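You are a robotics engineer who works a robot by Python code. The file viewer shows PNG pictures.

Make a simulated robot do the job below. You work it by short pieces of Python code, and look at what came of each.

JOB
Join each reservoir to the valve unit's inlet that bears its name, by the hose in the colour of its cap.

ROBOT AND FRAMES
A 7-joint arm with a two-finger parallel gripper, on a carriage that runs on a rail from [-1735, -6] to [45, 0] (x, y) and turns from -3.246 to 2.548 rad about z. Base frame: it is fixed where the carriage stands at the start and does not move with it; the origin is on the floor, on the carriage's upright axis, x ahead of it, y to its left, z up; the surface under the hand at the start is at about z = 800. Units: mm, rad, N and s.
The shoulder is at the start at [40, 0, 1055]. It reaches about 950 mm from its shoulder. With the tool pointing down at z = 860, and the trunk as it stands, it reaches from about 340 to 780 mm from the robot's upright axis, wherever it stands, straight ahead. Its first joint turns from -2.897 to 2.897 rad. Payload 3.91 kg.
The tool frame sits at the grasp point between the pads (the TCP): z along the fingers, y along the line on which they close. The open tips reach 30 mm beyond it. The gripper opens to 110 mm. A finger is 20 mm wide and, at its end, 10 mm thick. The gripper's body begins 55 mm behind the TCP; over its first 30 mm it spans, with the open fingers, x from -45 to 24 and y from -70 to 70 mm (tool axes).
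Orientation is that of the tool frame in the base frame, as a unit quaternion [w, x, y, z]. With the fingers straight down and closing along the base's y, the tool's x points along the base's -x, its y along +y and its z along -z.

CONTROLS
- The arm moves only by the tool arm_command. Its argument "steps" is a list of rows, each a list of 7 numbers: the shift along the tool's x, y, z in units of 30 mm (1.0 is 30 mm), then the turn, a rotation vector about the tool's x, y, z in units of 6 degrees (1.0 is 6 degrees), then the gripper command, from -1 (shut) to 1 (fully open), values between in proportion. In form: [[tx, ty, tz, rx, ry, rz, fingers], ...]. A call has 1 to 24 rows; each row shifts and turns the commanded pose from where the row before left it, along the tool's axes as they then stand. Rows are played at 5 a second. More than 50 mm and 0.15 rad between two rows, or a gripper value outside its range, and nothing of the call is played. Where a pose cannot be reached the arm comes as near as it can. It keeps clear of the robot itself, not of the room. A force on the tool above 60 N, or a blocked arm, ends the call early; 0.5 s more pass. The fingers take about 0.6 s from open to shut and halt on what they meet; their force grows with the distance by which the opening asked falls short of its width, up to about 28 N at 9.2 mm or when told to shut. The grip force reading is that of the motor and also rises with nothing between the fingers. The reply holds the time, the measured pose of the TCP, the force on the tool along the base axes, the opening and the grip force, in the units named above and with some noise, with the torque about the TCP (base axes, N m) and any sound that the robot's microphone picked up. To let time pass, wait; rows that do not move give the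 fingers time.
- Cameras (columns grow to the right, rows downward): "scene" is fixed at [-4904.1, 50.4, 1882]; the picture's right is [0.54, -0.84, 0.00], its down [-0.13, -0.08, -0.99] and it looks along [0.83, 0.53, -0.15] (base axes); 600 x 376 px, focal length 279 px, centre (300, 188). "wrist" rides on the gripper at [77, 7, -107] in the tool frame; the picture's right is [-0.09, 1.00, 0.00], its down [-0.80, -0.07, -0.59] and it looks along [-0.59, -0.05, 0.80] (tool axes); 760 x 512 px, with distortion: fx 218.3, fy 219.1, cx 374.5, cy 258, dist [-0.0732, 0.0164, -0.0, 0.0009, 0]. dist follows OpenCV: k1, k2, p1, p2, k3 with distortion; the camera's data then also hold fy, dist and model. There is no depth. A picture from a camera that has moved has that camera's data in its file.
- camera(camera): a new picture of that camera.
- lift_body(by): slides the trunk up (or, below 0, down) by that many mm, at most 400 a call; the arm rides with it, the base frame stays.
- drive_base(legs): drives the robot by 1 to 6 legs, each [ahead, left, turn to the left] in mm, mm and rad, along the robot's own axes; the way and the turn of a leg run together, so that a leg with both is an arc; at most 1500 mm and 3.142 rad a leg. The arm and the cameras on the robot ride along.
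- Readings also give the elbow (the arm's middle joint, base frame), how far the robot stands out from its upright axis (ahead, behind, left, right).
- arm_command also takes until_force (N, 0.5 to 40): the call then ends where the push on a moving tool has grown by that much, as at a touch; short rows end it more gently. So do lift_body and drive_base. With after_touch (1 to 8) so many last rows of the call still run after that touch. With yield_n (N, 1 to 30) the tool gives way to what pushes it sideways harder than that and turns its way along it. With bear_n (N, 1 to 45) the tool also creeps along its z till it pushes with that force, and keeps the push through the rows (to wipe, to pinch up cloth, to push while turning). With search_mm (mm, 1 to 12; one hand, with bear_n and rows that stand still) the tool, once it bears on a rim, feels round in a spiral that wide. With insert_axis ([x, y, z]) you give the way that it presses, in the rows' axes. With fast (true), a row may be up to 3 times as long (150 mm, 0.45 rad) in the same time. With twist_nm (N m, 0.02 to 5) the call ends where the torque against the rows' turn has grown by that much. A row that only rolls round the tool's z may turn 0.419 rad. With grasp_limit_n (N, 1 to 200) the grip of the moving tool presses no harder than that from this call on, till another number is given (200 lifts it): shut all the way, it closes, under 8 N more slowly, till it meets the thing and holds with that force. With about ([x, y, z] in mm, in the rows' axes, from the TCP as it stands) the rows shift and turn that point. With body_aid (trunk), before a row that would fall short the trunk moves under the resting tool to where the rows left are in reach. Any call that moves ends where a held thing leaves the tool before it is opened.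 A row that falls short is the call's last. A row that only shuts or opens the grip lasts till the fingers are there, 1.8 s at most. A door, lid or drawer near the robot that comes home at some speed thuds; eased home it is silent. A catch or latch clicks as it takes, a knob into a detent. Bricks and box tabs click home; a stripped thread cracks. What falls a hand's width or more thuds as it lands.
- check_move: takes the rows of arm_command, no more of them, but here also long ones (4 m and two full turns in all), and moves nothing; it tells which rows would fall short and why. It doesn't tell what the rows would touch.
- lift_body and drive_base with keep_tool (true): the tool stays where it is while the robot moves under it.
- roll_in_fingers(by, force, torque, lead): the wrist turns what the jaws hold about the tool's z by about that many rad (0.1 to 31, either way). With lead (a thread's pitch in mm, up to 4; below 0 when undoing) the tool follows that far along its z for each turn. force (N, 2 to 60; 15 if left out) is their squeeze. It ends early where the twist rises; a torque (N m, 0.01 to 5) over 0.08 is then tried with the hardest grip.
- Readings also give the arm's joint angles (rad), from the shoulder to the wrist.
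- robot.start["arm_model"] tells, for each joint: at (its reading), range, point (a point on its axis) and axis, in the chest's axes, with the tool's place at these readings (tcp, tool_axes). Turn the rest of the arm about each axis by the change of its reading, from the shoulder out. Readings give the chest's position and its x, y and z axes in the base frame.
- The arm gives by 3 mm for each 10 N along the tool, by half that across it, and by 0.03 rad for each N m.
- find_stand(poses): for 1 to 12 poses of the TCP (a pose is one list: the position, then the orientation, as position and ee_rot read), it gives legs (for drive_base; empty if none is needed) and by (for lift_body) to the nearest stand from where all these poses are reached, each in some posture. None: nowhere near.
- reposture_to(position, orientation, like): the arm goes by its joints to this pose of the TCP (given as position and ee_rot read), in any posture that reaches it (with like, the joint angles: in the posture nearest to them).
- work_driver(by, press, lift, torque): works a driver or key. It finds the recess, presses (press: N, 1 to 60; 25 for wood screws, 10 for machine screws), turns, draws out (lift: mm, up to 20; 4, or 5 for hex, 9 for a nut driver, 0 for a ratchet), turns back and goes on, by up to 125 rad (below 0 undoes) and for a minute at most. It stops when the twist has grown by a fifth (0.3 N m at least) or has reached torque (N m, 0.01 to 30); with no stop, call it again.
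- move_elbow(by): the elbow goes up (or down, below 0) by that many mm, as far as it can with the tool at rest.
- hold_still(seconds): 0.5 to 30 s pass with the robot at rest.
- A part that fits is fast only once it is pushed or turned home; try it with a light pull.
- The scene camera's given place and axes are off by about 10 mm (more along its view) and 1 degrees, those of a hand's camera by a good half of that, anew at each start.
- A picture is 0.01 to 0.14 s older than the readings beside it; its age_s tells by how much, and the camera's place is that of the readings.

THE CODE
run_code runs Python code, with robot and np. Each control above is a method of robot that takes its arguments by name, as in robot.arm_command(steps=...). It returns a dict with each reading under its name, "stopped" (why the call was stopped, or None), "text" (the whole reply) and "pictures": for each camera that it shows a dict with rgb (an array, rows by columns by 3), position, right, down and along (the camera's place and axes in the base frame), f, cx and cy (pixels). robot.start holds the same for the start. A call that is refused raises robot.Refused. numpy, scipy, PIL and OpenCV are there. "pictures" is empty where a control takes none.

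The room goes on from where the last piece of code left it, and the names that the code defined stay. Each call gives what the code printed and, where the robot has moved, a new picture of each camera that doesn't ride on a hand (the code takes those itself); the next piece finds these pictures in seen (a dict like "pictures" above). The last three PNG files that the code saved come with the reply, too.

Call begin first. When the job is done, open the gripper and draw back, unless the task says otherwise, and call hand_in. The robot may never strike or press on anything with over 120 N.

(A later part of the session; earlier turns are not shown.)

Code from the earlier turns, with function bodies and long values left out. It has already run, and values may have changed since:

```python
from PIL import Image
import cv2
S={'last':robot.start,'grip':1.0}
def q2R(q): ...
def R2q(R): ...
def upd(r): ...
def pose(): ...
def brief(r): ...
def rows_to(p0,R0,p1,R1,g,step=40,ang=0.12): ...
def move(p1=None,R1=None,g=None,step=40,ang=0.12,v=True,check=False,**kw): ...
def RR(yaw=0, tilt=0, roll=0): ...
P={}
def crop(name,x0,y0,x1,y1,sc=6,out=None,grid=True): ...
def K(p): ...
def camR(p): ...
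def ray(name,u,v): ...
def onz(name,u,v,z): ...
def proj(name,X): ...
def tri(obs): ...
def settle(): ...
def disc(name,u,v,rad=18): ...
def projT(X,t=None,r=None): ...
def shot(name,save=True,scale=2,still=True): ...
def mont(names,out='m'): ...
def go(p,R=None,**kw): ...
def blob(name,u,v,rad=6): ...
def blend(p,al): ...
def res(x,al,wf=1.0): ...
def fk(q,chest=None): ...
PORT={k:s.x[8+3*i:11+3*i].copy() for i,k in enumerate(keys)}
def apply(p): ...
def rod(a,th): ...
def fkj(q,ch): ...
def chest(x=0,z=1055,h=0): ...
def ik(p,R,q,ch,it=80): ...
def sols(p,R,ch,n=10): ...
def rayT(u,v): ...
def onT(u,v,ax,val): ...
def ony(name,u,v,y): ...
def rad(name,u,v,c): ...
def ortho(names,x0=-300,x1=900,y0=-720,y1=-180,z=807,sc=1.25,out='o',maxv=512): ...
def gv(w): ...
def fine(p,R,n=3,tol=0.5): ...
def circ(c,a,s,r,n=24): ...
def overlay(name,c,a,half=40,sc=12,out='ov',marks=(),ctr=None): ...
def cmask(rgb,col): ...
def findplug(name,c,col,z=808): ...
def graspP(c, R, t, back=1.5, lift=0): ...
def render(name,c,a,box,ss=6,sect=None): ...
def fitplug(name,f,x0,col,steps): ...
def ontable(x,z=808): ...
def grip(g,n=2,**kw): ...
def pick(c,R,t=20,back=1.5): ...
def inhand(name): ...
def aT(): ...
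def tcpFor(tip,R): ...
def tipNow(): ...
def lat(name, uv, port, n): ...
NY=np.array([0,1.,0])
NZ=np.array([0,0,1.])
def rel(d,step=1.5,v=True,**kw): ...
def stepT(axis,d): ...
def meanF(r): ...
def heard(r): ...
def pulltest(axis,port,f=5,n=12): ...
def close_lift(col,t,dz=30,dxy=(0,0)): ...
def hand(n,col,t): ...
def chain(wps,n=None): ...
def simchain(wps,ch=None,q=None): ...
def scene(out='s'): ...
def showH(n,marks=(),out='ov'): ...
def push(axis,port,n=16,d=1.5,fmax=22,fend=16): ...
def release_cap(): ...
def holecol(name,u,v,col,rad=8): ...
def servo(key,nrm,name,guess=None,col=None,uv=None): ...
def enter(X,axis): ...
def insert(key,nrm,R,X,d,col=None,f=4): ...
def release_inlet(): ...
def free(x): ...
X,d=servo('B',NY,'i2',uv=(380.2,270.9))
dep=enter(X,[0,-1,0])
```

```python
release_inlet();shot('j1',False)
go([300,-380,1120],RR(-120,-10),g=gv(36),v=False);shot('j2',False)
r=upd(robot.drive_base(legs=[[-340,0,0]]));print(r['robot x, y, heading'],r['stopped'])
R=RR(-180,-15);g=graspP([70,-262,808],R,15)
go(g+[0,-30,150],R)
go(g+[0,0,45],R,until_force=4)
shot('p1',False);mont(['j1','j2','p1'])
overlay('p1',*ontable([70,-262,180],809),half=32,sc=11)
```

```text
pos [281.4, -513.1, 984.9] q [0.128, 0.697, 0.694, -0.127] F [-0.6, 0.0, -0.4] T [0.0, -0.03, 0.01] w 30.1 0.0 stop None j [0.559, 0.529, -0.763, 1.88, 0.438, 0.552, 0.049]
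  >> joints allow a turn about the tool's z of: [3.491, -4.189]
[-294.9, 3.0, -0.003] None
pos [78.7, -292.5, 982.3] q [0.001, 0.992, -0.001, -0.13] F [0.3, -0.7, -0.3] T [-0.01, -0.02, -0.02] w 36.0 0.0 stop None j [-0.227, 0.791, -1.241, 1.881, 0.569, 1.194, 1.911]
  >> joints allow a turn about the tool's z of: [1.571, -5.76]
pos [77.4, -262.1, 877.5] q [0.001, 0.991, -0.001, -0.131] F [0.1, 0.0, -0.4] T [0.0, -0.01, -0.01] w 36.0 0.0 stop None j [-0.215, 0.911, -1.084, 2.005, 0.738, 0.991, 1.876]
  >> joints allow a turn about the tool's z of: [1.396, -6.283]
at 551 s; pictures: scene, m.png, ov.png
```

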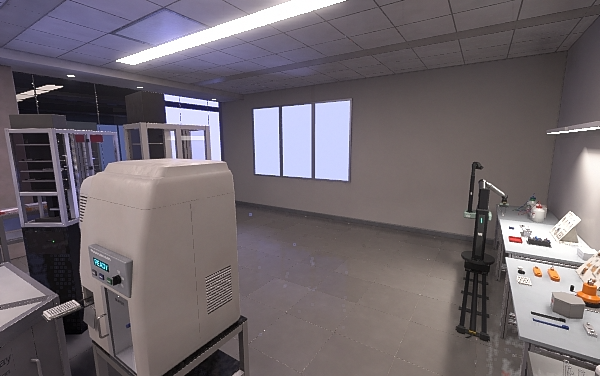

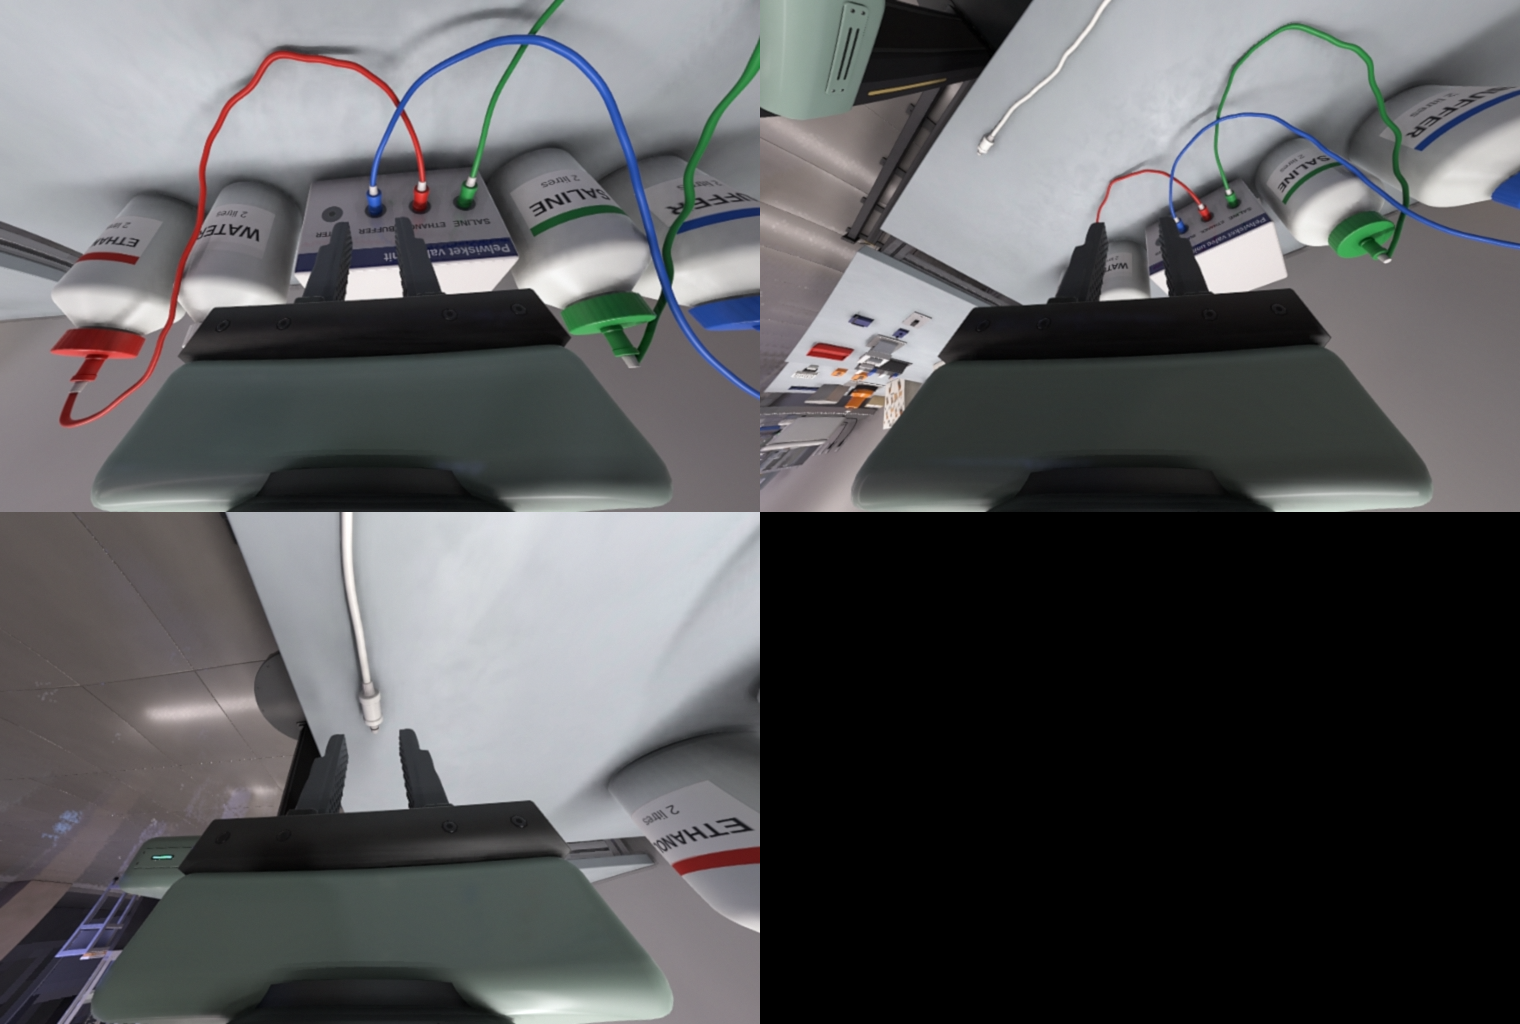

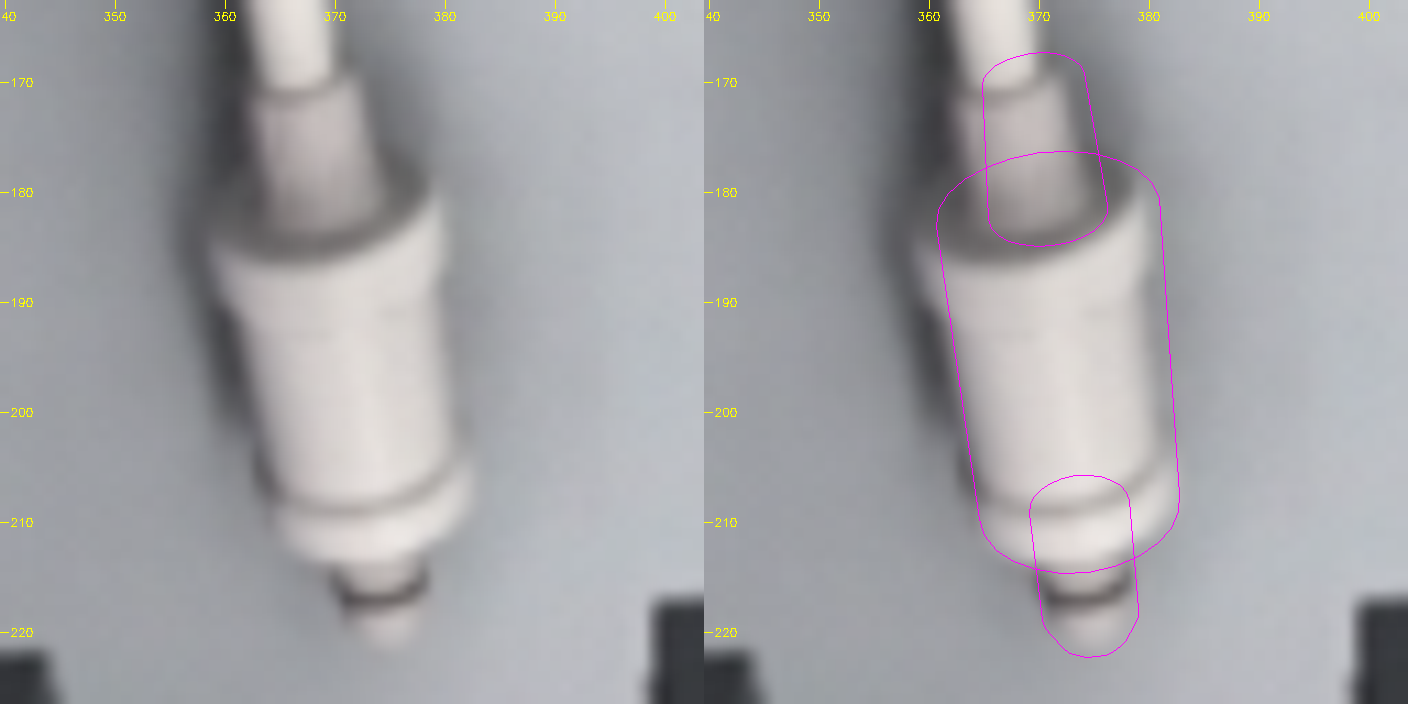

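```python
R=RR(-178,-15)
pick([70.8,-261.4,808],R,15)
grip(gv(22),1);r=grip(-1,3);print('grip',r['grip_width'],r['grasp_force'])
move(pose()[0]+[0,-5,30],step=10,v=False);shot('p4',False)
H={'c':np.array([-2.2,-0.3,24.2]),'t':15.5}
overlay('p4',*inhand('p4')([-2.2,24.2,15.5,-.3]),half=30,sc=12)
```

```text
err [-0.6  0.8 -1.2]
pos [78.3, -260.9, 831.5] q [0.003, 0.991, 0.021, -0.131] F [-0.4, -1.0, 0.7] T [-0.02, 0.03, -0.01] w 36.0 0.0 stop stopped in row 7: the force on the tool changed by as much as was asked; the commanded pose now lies on the row's line, as far along as the tool got j [-0.168, 0.976, -0.99, 2.004, 0.803, 0.902, 1.822]
  >> joints allow a turn about the tool's z of: [1.396, -6.283]
  >> stopped in row 7: the force on the tool changed by as much as was asked; the commanded pose now lies on the row's line, as far along as the tool got
vs planned [-0.4  0.2 -0.6]
grip 14.8 28.3
at 560 s; pictures: scene, ov.png
```

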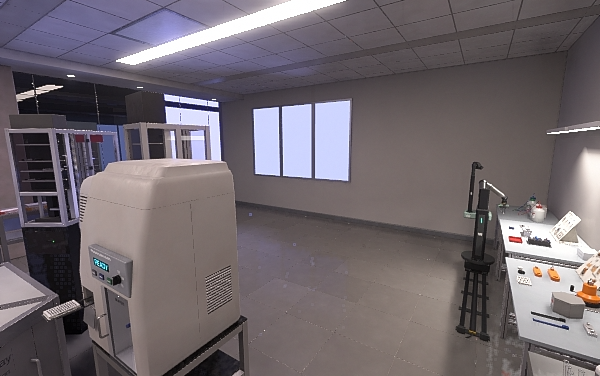

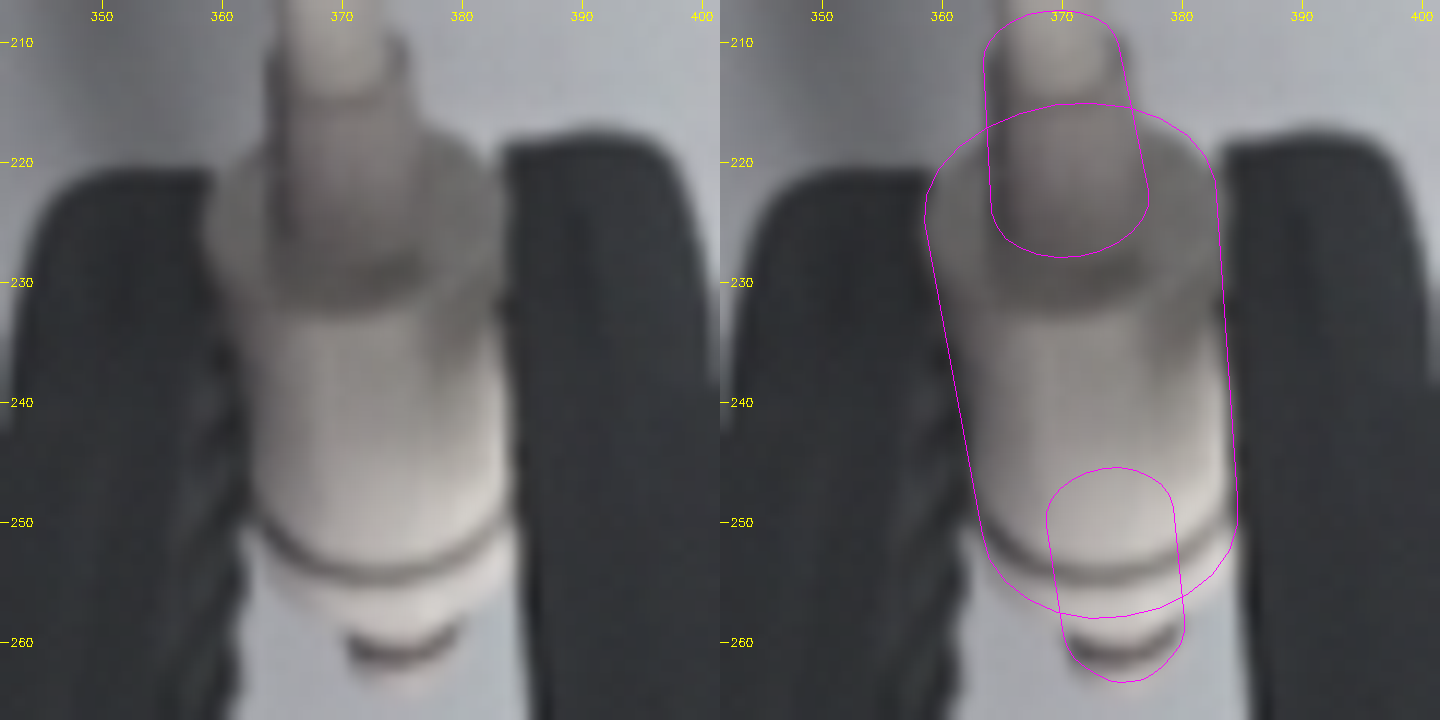

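```python
H={'c':np.array([-3.0,-0.3,24.4]),'t':15.8}
go([0,-310,920],RR(-178,-12),step=12,v=False)
go([-150,-370,990],RR(-178,0),step=12,v=False)
go([-250,-400,1050],RR(-185,35),step=12,ang=.08,v=False)
go([-240,-410,1080],RR(-195,60),step=12,ang=.08)
shot('k1')
```

```text
pos [-240.7, -408.9, 1081.2] q [0.064, 0.86, -0.113, 0.493] F [0.4, 0.7, -0.4] T [0.01, 0.06, -0.04] w 14.8 27.8 stop None j [1.115, 0.367, -1.005, 2.157, 1.248, 1.564, 0.679]
  >> joints allow a turn about the tool's z of: [2.269, -3.665]
at 573 s; pictures: scene, k1.png
```

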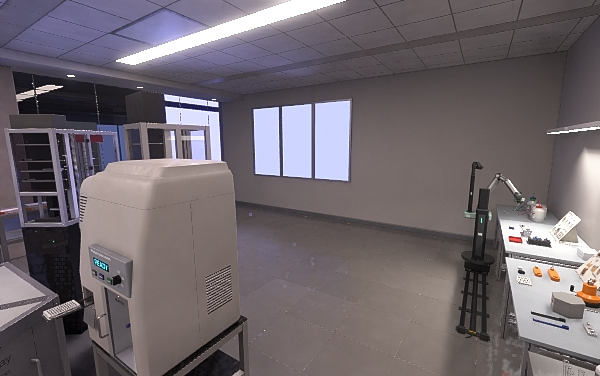

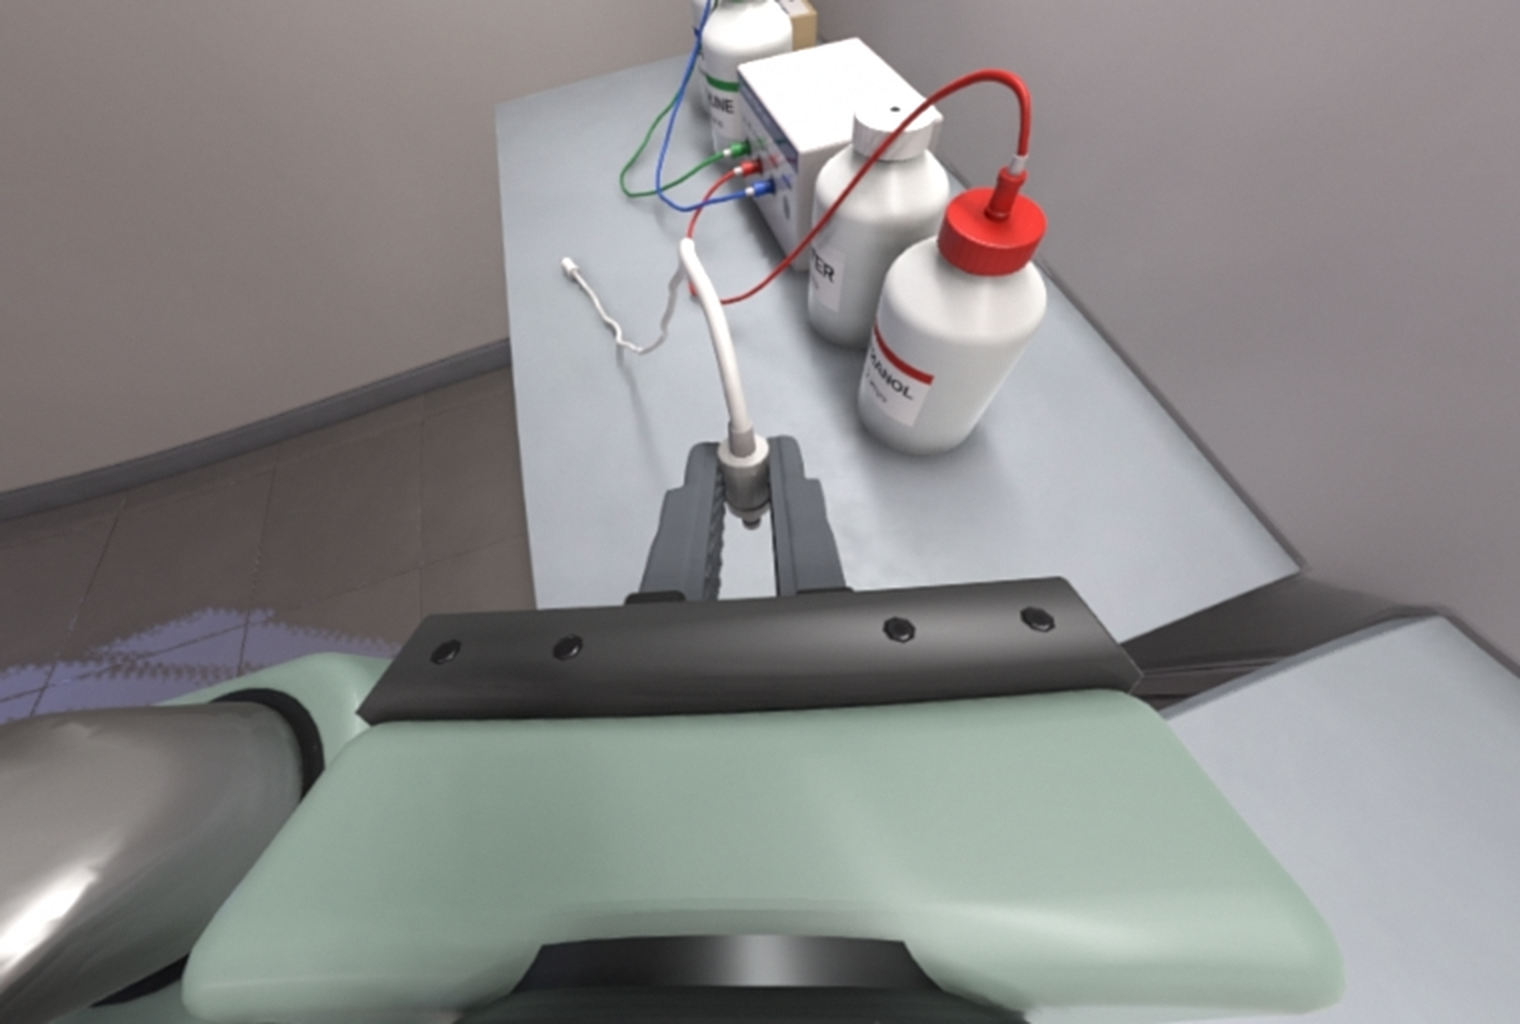

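```python
print('far',onz('k1',284,133,808))
m2=cv2.GaussianBlur(cmask(P['j1']['rgb'],'r'),(0,0),1.0);m2[:,260:]=0
RED=[]
for uv in [(512,55),(497,38),(475,43),(455,59),(435,82),(415,108),(395,131),(375,147)]:
    o,d=ray('k1',*uv);ts=np.arange(150,800,1.);Xs=o+ts[:,None]*d;q=proj('j1',Xs)
    okk=(q[:,0]>0)&(q[:,0]<759)&(q[:,1]>0)&(q[:,1]<511)&((Xs-P['j1']['position'])@P['j1']['along']>20)
    sc=np.where(okk,m2[np.clip(q[:,1],0,511).astype(int),np.clip(q[:,0],0,759).astype(int)],0)
    from scipy.signal import find_peaks
    pk,_=find_peaks(sc,height=0.15,distance=12,prominence=0.1);print(uv,[Xs[i].round(0).tolist() for i in pk])
q0=np.array(S['last']['joint angles'])
for bx in (-295,-100,40):
  for psi in (-250,-265):
    Rc=RR(psi,90-H['t']);print(bx,psi);sols(tcpFor(PORT['cW']+[0,0,-14],Rc),Rc,chest(bx),n=8)
```

```text
far [ 326.15  -299.277  808.   ]
(512, 55) [[-49.0, -636.0, 1066.0], [-22.0, -661.0, 1052.0]]
(497, 38) [[-25.0, -627.0, 1075.0], [-13.0, -637.0, 1069.0]]
(475, 43) [[-10.0, -610.0, 1067.0], [14.0, -627.0, 1056.0]]
(455, 59) [[40.0, -619.0, 1030.0]]
(435, 82) [[18.0, -579.0, 1017.0], [59.0, -603.0, 993.0]]
(415, 108) [[73.0, -578.0, 948.0]]
(395, 131) [[98.0, -549.0, 891.0]]
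(375, 147) [[117.0, -508.0, 850.0]]
-295 -250
    q [ 1.76  0.97  1.1   1.83  0.51 -0.93  2.04] margin 0.74 elbow [-282. -323. 1256.]
    q [ 0.16  1.14 -1.28  1.83 -0.34 -0.61 -1.82] margin 0.74 elbow [  83.  -93. 1205.]
    q [ 1.68  0.86  0.94  1.83 -2.63  0.87 -0.96] margin 0.23 elbow [-257. -305. 1285.]
    q [ 0.11  1.47 -1.58  1.83  2.66  0.76  1.85] margin 0.21 elbow [ 116.  -81. 1093.]
-295 -265
    q [ 0.1   1.18 -1.29  1.74 -0.21 -0.23 -1.79] margin 0.82 elbow [  95.  -70. 1190.]
    q [ 1.35  0.76  0.62  1.74  0.83 -0.98  2.28] margin 0.72 elbow [-171. -272. 1310.]
    q [ 0.82  0.67 -0.11  1.74 -2.23  0.69 -0.53] margin 0.64 elbow [ -77. -195. 1331.]
    q [ 1.23  0.71  0.46  1.74 -2.28  0.91 -0.78] margin 0.58 elbow [-149. -253. 1320.]
-100 -250
    q [ 0.43  1.03 -1.3   2.08 -0.45 -1.06 -1.96] margin 0.48 elbow [ 225. -172. 1241.]
    q [ 2.3   0.95  1.23  2.08  0.25 -0.74  2.09] margin 0.48 elbow [-246. -259. 1265.]
    q [ 0.48  0.92 -1.19  2.08  2.7   1.    1.05] margin 0.17 elbow [ 199. -175. 1274.]
    q [ 2.39  1.46  1.6   2.08 -2.71  0.93 -1.74] margin 0.15 elbow [-311. -285. 1097.]
-100 -265
    q [ 2.11  0.84  1.11  2.08  0.48 -1.01  2.19] margin 0.49 elbow [-182. -270. 1296.]
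    q [ 0.28  1.12 -1.36  2.08 -0.31 -0.73 -1.84] margin 0.49 elbow [ 261. -132. 1214.]
    q [ 2.01  0.72  0.94  2.08 -2.67  0.95 -0.8 ] margin 0.2 elbow [-145. -256. 1325.]
    q [ 0.25  1.5  -1.62  2.08  2.69  0.88  1.82] margin 0.17 elbow [ 298. -131. 1083.]
40 -250
    q [ 0.82  0.87 -1.15  2.1  -0.63 -1.25 -2.16] margin 0.47 elbow [ 260. -243. 1288.]
    q [ 1.19  0.57 -0.62  2.1   2.45  0.99  0.63] margin 0.41 elbow [ 145. -222. 1359.]
    q [ 2.65  0.98  1.26  2.1  -0.01 -0.49  2.18] margin 0.22 elbow [-186. -185. 1257.]
    q [ 2.71  1.6   1.68  2.1  -2.53  0.72 -2.1 ] margin 0.15 elbow [-249. -193. 1048.]
40 -265
    q [ 0.58  1.05 -1.34  2.15 -0.41 -1.04 -1.94] margin 0.42 elbow [ 339. -215. 1236.]
    q [ 2.46  0.79  1.1   2.15  0.22 -0.79  2.31] margin 0.41 elbow [-117. -205. 1310.]
    q [ 0.58  1.06 -1.35  2.15  2.73  1.04  1.21] margin 0.13 elbow [ 341. -215. 1233.]
    q [ 2.62  1.35  1.54  2.15 -2.74  0.99 -1.58] margin 0.12 elbow [-222. -219. 1136.]
at 573 s; pictures: none, as the robot has not moved
```

```python
go([-110,-500,1130],RR(-212,70),step=15,ang=.06)
r=upd(robot.drive_base(legs=[[170,0,0]],keep_tool=True));brief(r);print(r['robot x, y, heading'])
go([10,-550,1130],RR(-232,73),step=15,ang=.06)
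r=upd(robot.drive_base(legs=[[150,0,0]],keep_tool=True));brief(r);print(r['robot x, y, heading'],r['elbow'])
shot('k1')
Rc=RR(-243,90-H['t'])
print(chain([(tcpFor(PORT['cW']+[0,0,40],Rc),Rc),(tcpFor(PORT['cW']+[0,0,-16],Rc),Rc)]))
```

```text
pos [-108.7, -500.5, 1128.5] q [0.158, 0.789, -0.226, 0.55] F [0.0, 0.2, 0.1] T [0.01, 0.0, 0.01] w 14.8 28.0 stop None j [0.822, 0.295, -0.908, 2.133, 1.742, 1.183, 0.913]
  >> joints allow a turn about the tool's z of: [2.094, -4.014]
pos [-108.8, -500.5, 1128.6] q [0.159, 0.788, -0.227, 0.549] F [-0.2, -0.2, 0.3] T [0.0, 0.01, 0.02] w 14.8 27.6 stop None j [1.213, 0.457, -0.986, 1.998, 1.578, 1.599, 0.871]
[-119.3, -0.6, 0.003]
pos [10.5, -550.4, 1132.2] q [0.259, 0.724, -0.35, 0.535] F [0.1, -0.2, -0.4] T [0.03, 0.01, -0.02] w 14.8 28.0 stop None j [0.836, 0.319, -0.925, 2.15, 2.03, 1.009, 0.867]
  >> joints allow a turn about the tool's z of: [2.094, -4.712]
pos [11.4, -550.5, 1130.7] q [0.259, 0.724, -0.35, 0.535] F [-0.1, 0.8, -0.2] T [-0.01, 0.02, -0.02] w 14.8 28.5 stop None j [1.19, 0.464, -0.984, 2.025, 1.845, 1.367, 0.935]
[30.5, -1.8, 0.004] [109.8, -186.6, 1386.0]
every row is in reach
at 587 s; pictures: scene, k1.png
```

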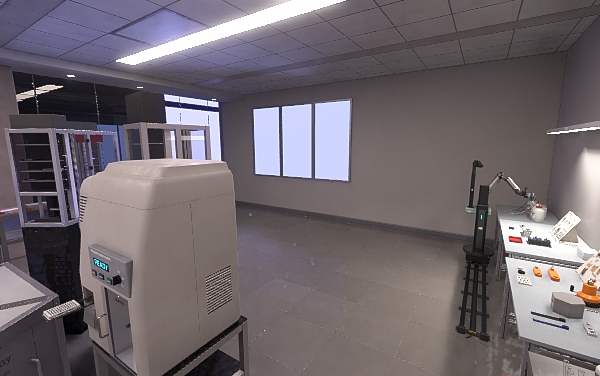

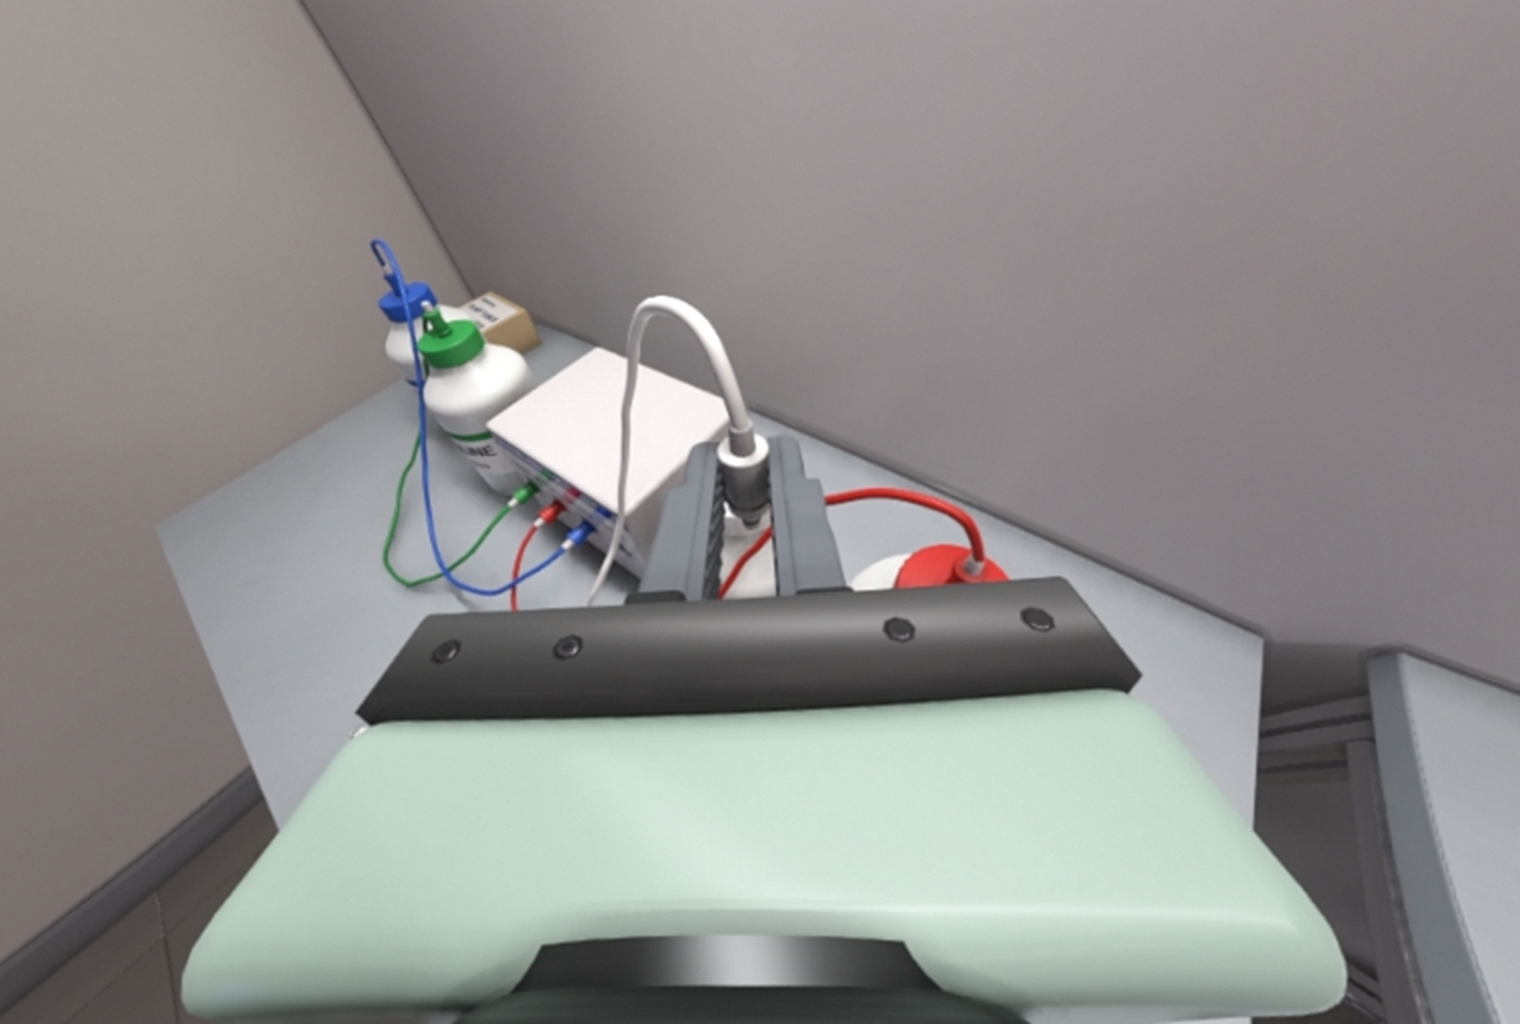

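```python
PORT['cW'][2]=1010.5
go(tcpFor(PORT['cW']+[0,45,55],Rc),Rc,step=10,ang=.05,until_force=3,v=False)
go(tcpFor(PORT['cW']+[0,0,30],Rc),Rc,step=8,until_force=4)
shot('k2');X,d=servo('cW',NZ,'i1');showH('i1',[X,PORT['cW']])
```

```text
pos [84.9, -617.5, 1079.3] q [0.318, 0.678, -0.417, 0.515] F [-0.3, -0.3, -0.8] T [0.03, 0.0, 0.02] w 14.8 28.3 stop None j [1.035, 0.581, -0.869, 2.035, 2.267, 1.094, 0.843]
  >> joints allow a turn about the tool's z of: [2.269, -4.712]
hole [376.8 281.2] [  97.6 -637.6 1010.5] rel port [ 1.2 -1.   0. ] from tip [  1.7  -0.6 -31.5]
at 594 s; pictures: scene, k2.png, ov.png
```

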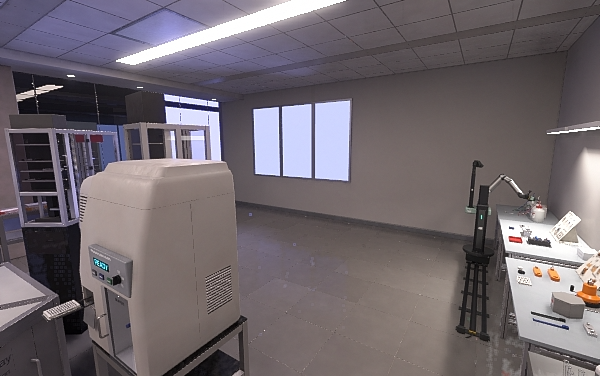

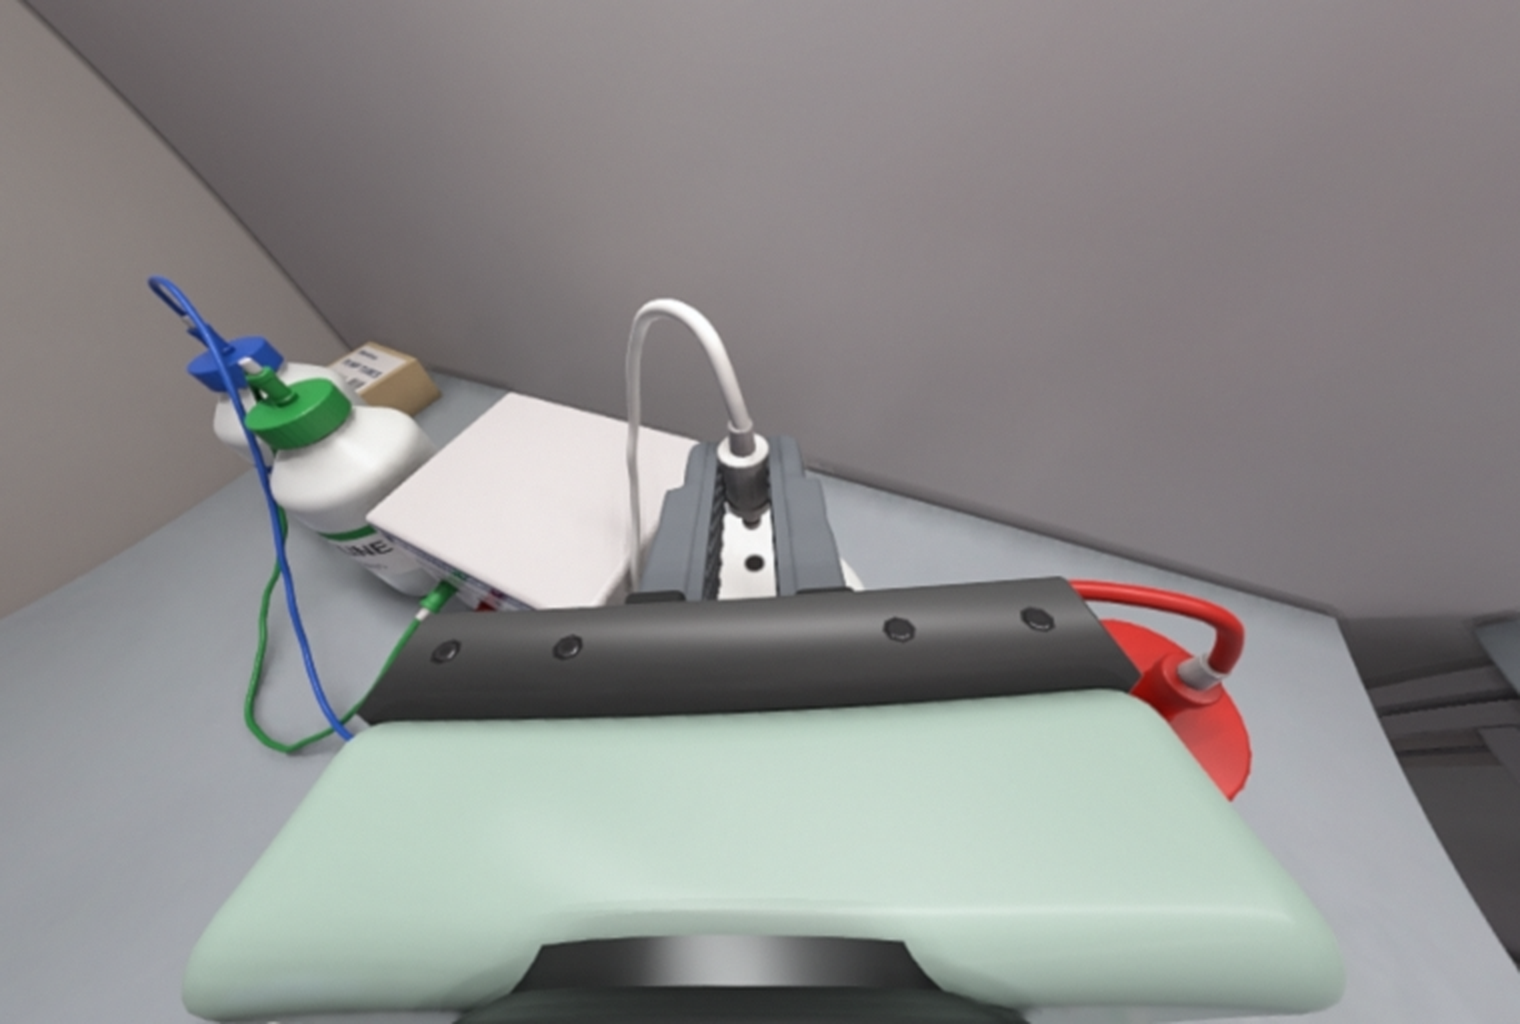

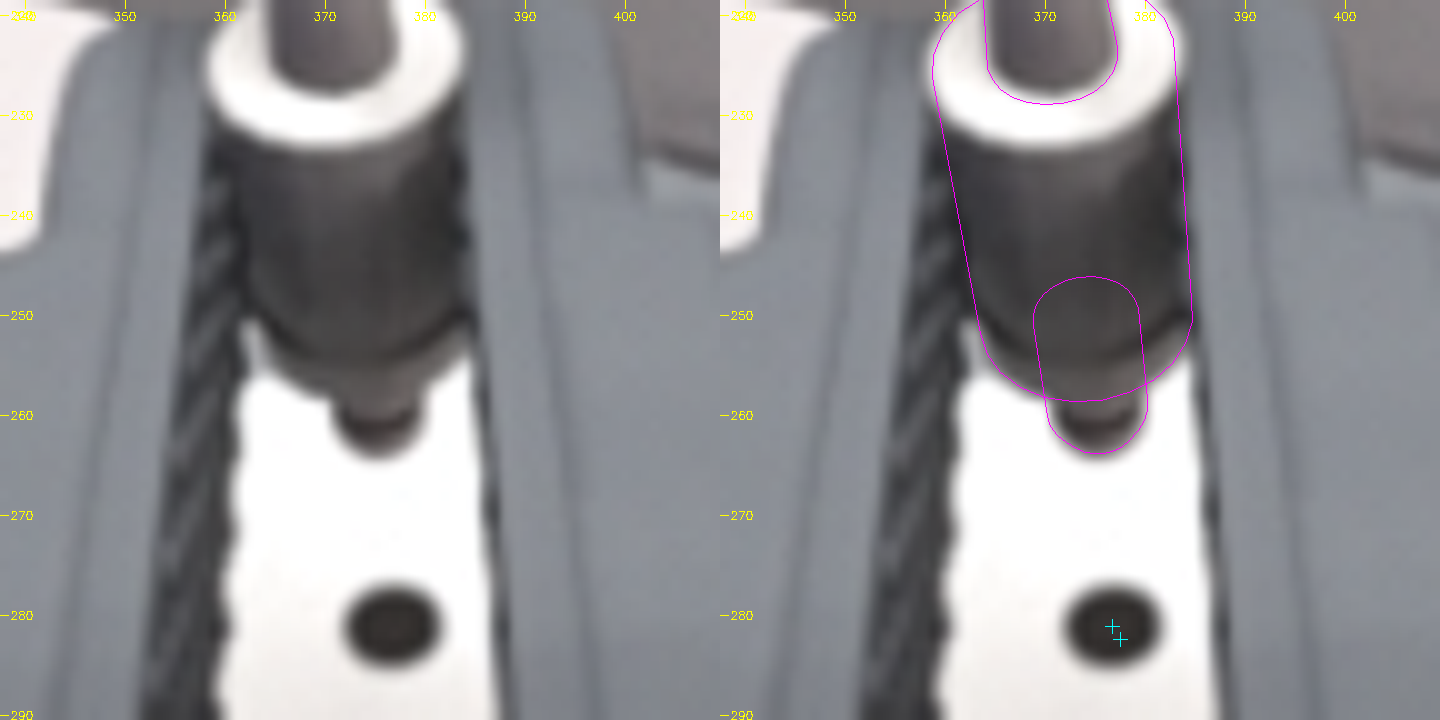

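```python
X,ok=insert('cW',NZ,Rc,X,d,f=4)
```

```text
[ 0.2  1.2 -0.5]
hole [378.  274.8] [  97.6 -636.8 1010.5] rel port [ 1.2 -0.2  0. ] from tip [ -0.8   0.4 -18. ]
lateral [-2.1 -0.4  0. ]
tip [ 1.  -0.2  5.7]
stopped True tip [-0.6 -1.1 -6.5] ["stopped in row 10: the force on the tool changed by as much as was asked; the commanded pose now lies on the row's line, as far along as the tool got"]
0 [-0.5 -1.1 -6.6] [ 0.8 -1.4  1.7] 14.8 []
1 [ 0.9 -1.6 -6.4] [ 0.5 -0.2  2.9] 14.8 []
2 [-0.3 -1.3 -8. ] [ 0.2 -0.2  4. ] 14.8 []
3 [ 0.2 -1.5 -8.2] [ 0.8 -0.5  5.5] 14.8 []
4 [ 0.8 -2.2 -9.2] [ 0.5 -0.1  7.6] 14.8 []
5 [ 1.9 -0.9 -9.6] [ 0.7 -0.4  9.8] 14.8 []
6 [  0.6  -1.2 -11.9] [ 0.9  0.1 11.1] 14.8 []
7 [  1.   -1.8 -12.4] [ 1.1 -0.5  8.9] 14.8 ['heard: snap']
8 [  0.8  -1.7 -14.4] [1.  0.2 9.7] 14.8 []
9 [  0.9  -1.8 -14.5] [ 1.4  0.6 12.6] 14.8 []
10 [  0.9  -1.9 -14.5] [ 0.8  2.2 15.4] 14.8 []
11 [  0.9  -1.8 -14.5] [ 1.5  0.2 16.7] 14.8 []
 pull [  1.   -1.8 -14.6] [ 1.5 -0.1 14.9] []
 pull [  0.9  -1.8 -14.5] [ 1.2 -0.5 12.5] []
 pull [  1.   -1.8 -14.5] [ 1.2 -0.4  8.9] []
 pull [  0.9  -1.7 -14.5] [ 1.  -0.5  5.2] []
 pull [  1.   -1.7 -14.4] [ 1.2 -0.7  2.8] []
 pull [  0.9  -1.7 -14.3] [ 0.2 -0.4 -2.4] []
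 pull [  0.9  -1.7 -14.3] [ 0.6 -0.8 -7.4] []
held [  0.8  -1.8 -14.2] [0.6 0.1 2.6]
at 622 s; pictures: scene, ov2.png, ov.png
```

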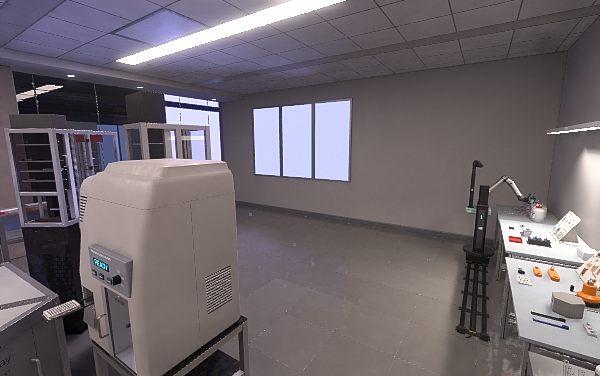

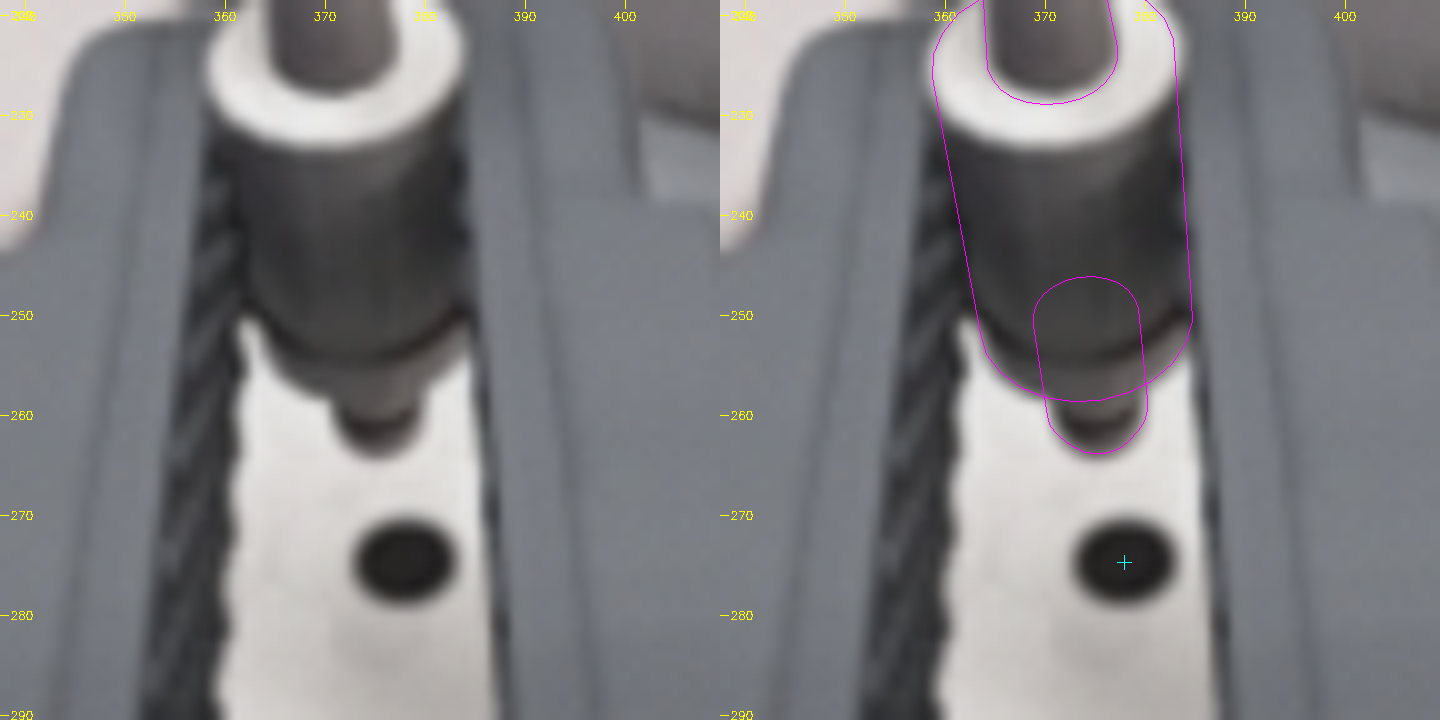

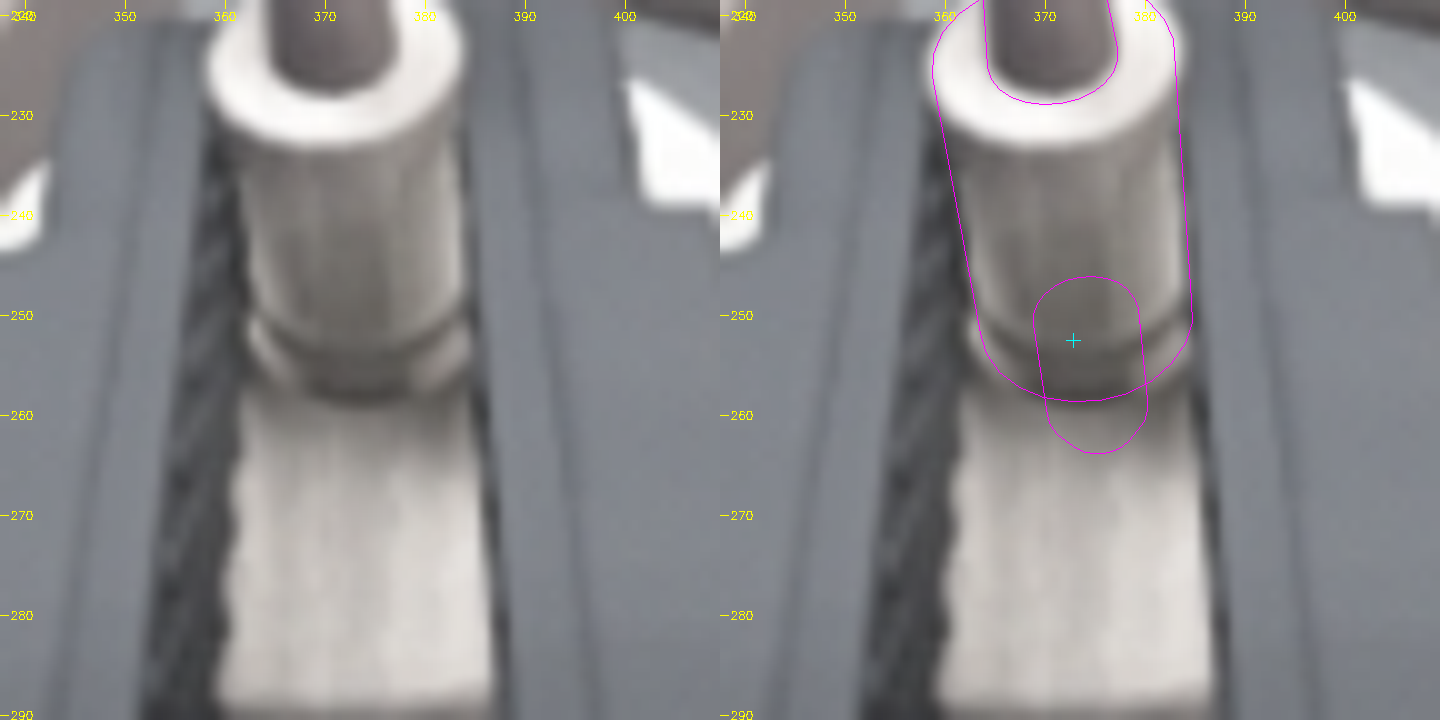

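```python
release_cap();shot('k1',False)
go([70,-520,1170],RR(-225,60),v=False)
go([170,-430,1170],RR(-170,10),v=False)
go([280,-380,1130],RR(-90,0),g=gv(70));shot('j2')
ortho(['j2']);Image.fromarray(P['k1']['rgb']).save('k1.png')
```

```text
pos [52.1, -550.8, 1094.1] q [0.315, 0.677, -0.418, 0.517] F [-0.7, 1.3, 0.6] T [-0.02, 0.0, 0.01] w 30.0 0.0 stop None j [1.03, 0.428, -0.951, 2.211, 2.152, 1.147, 0.782]
  >> joints allow a turn about the tool's z of: [2.269, -4.712]
pos [278.7, -379.7, 1130.6] q [-0.001, 0.708, 0.706, 0.002] F [-0.8, 0.4, 0.3] T [-0.02, -0.03, 0.0] w 69.6 0.0 stop None j [0.396, 0.169, -0.756, 1.808, 0.129, 1.216, 0.382]
  >> joints allow a turn about the tool's z of: [3.491, -3.491]
at 636 s; pictures: scene, j2.png, o.png, k1.png
```

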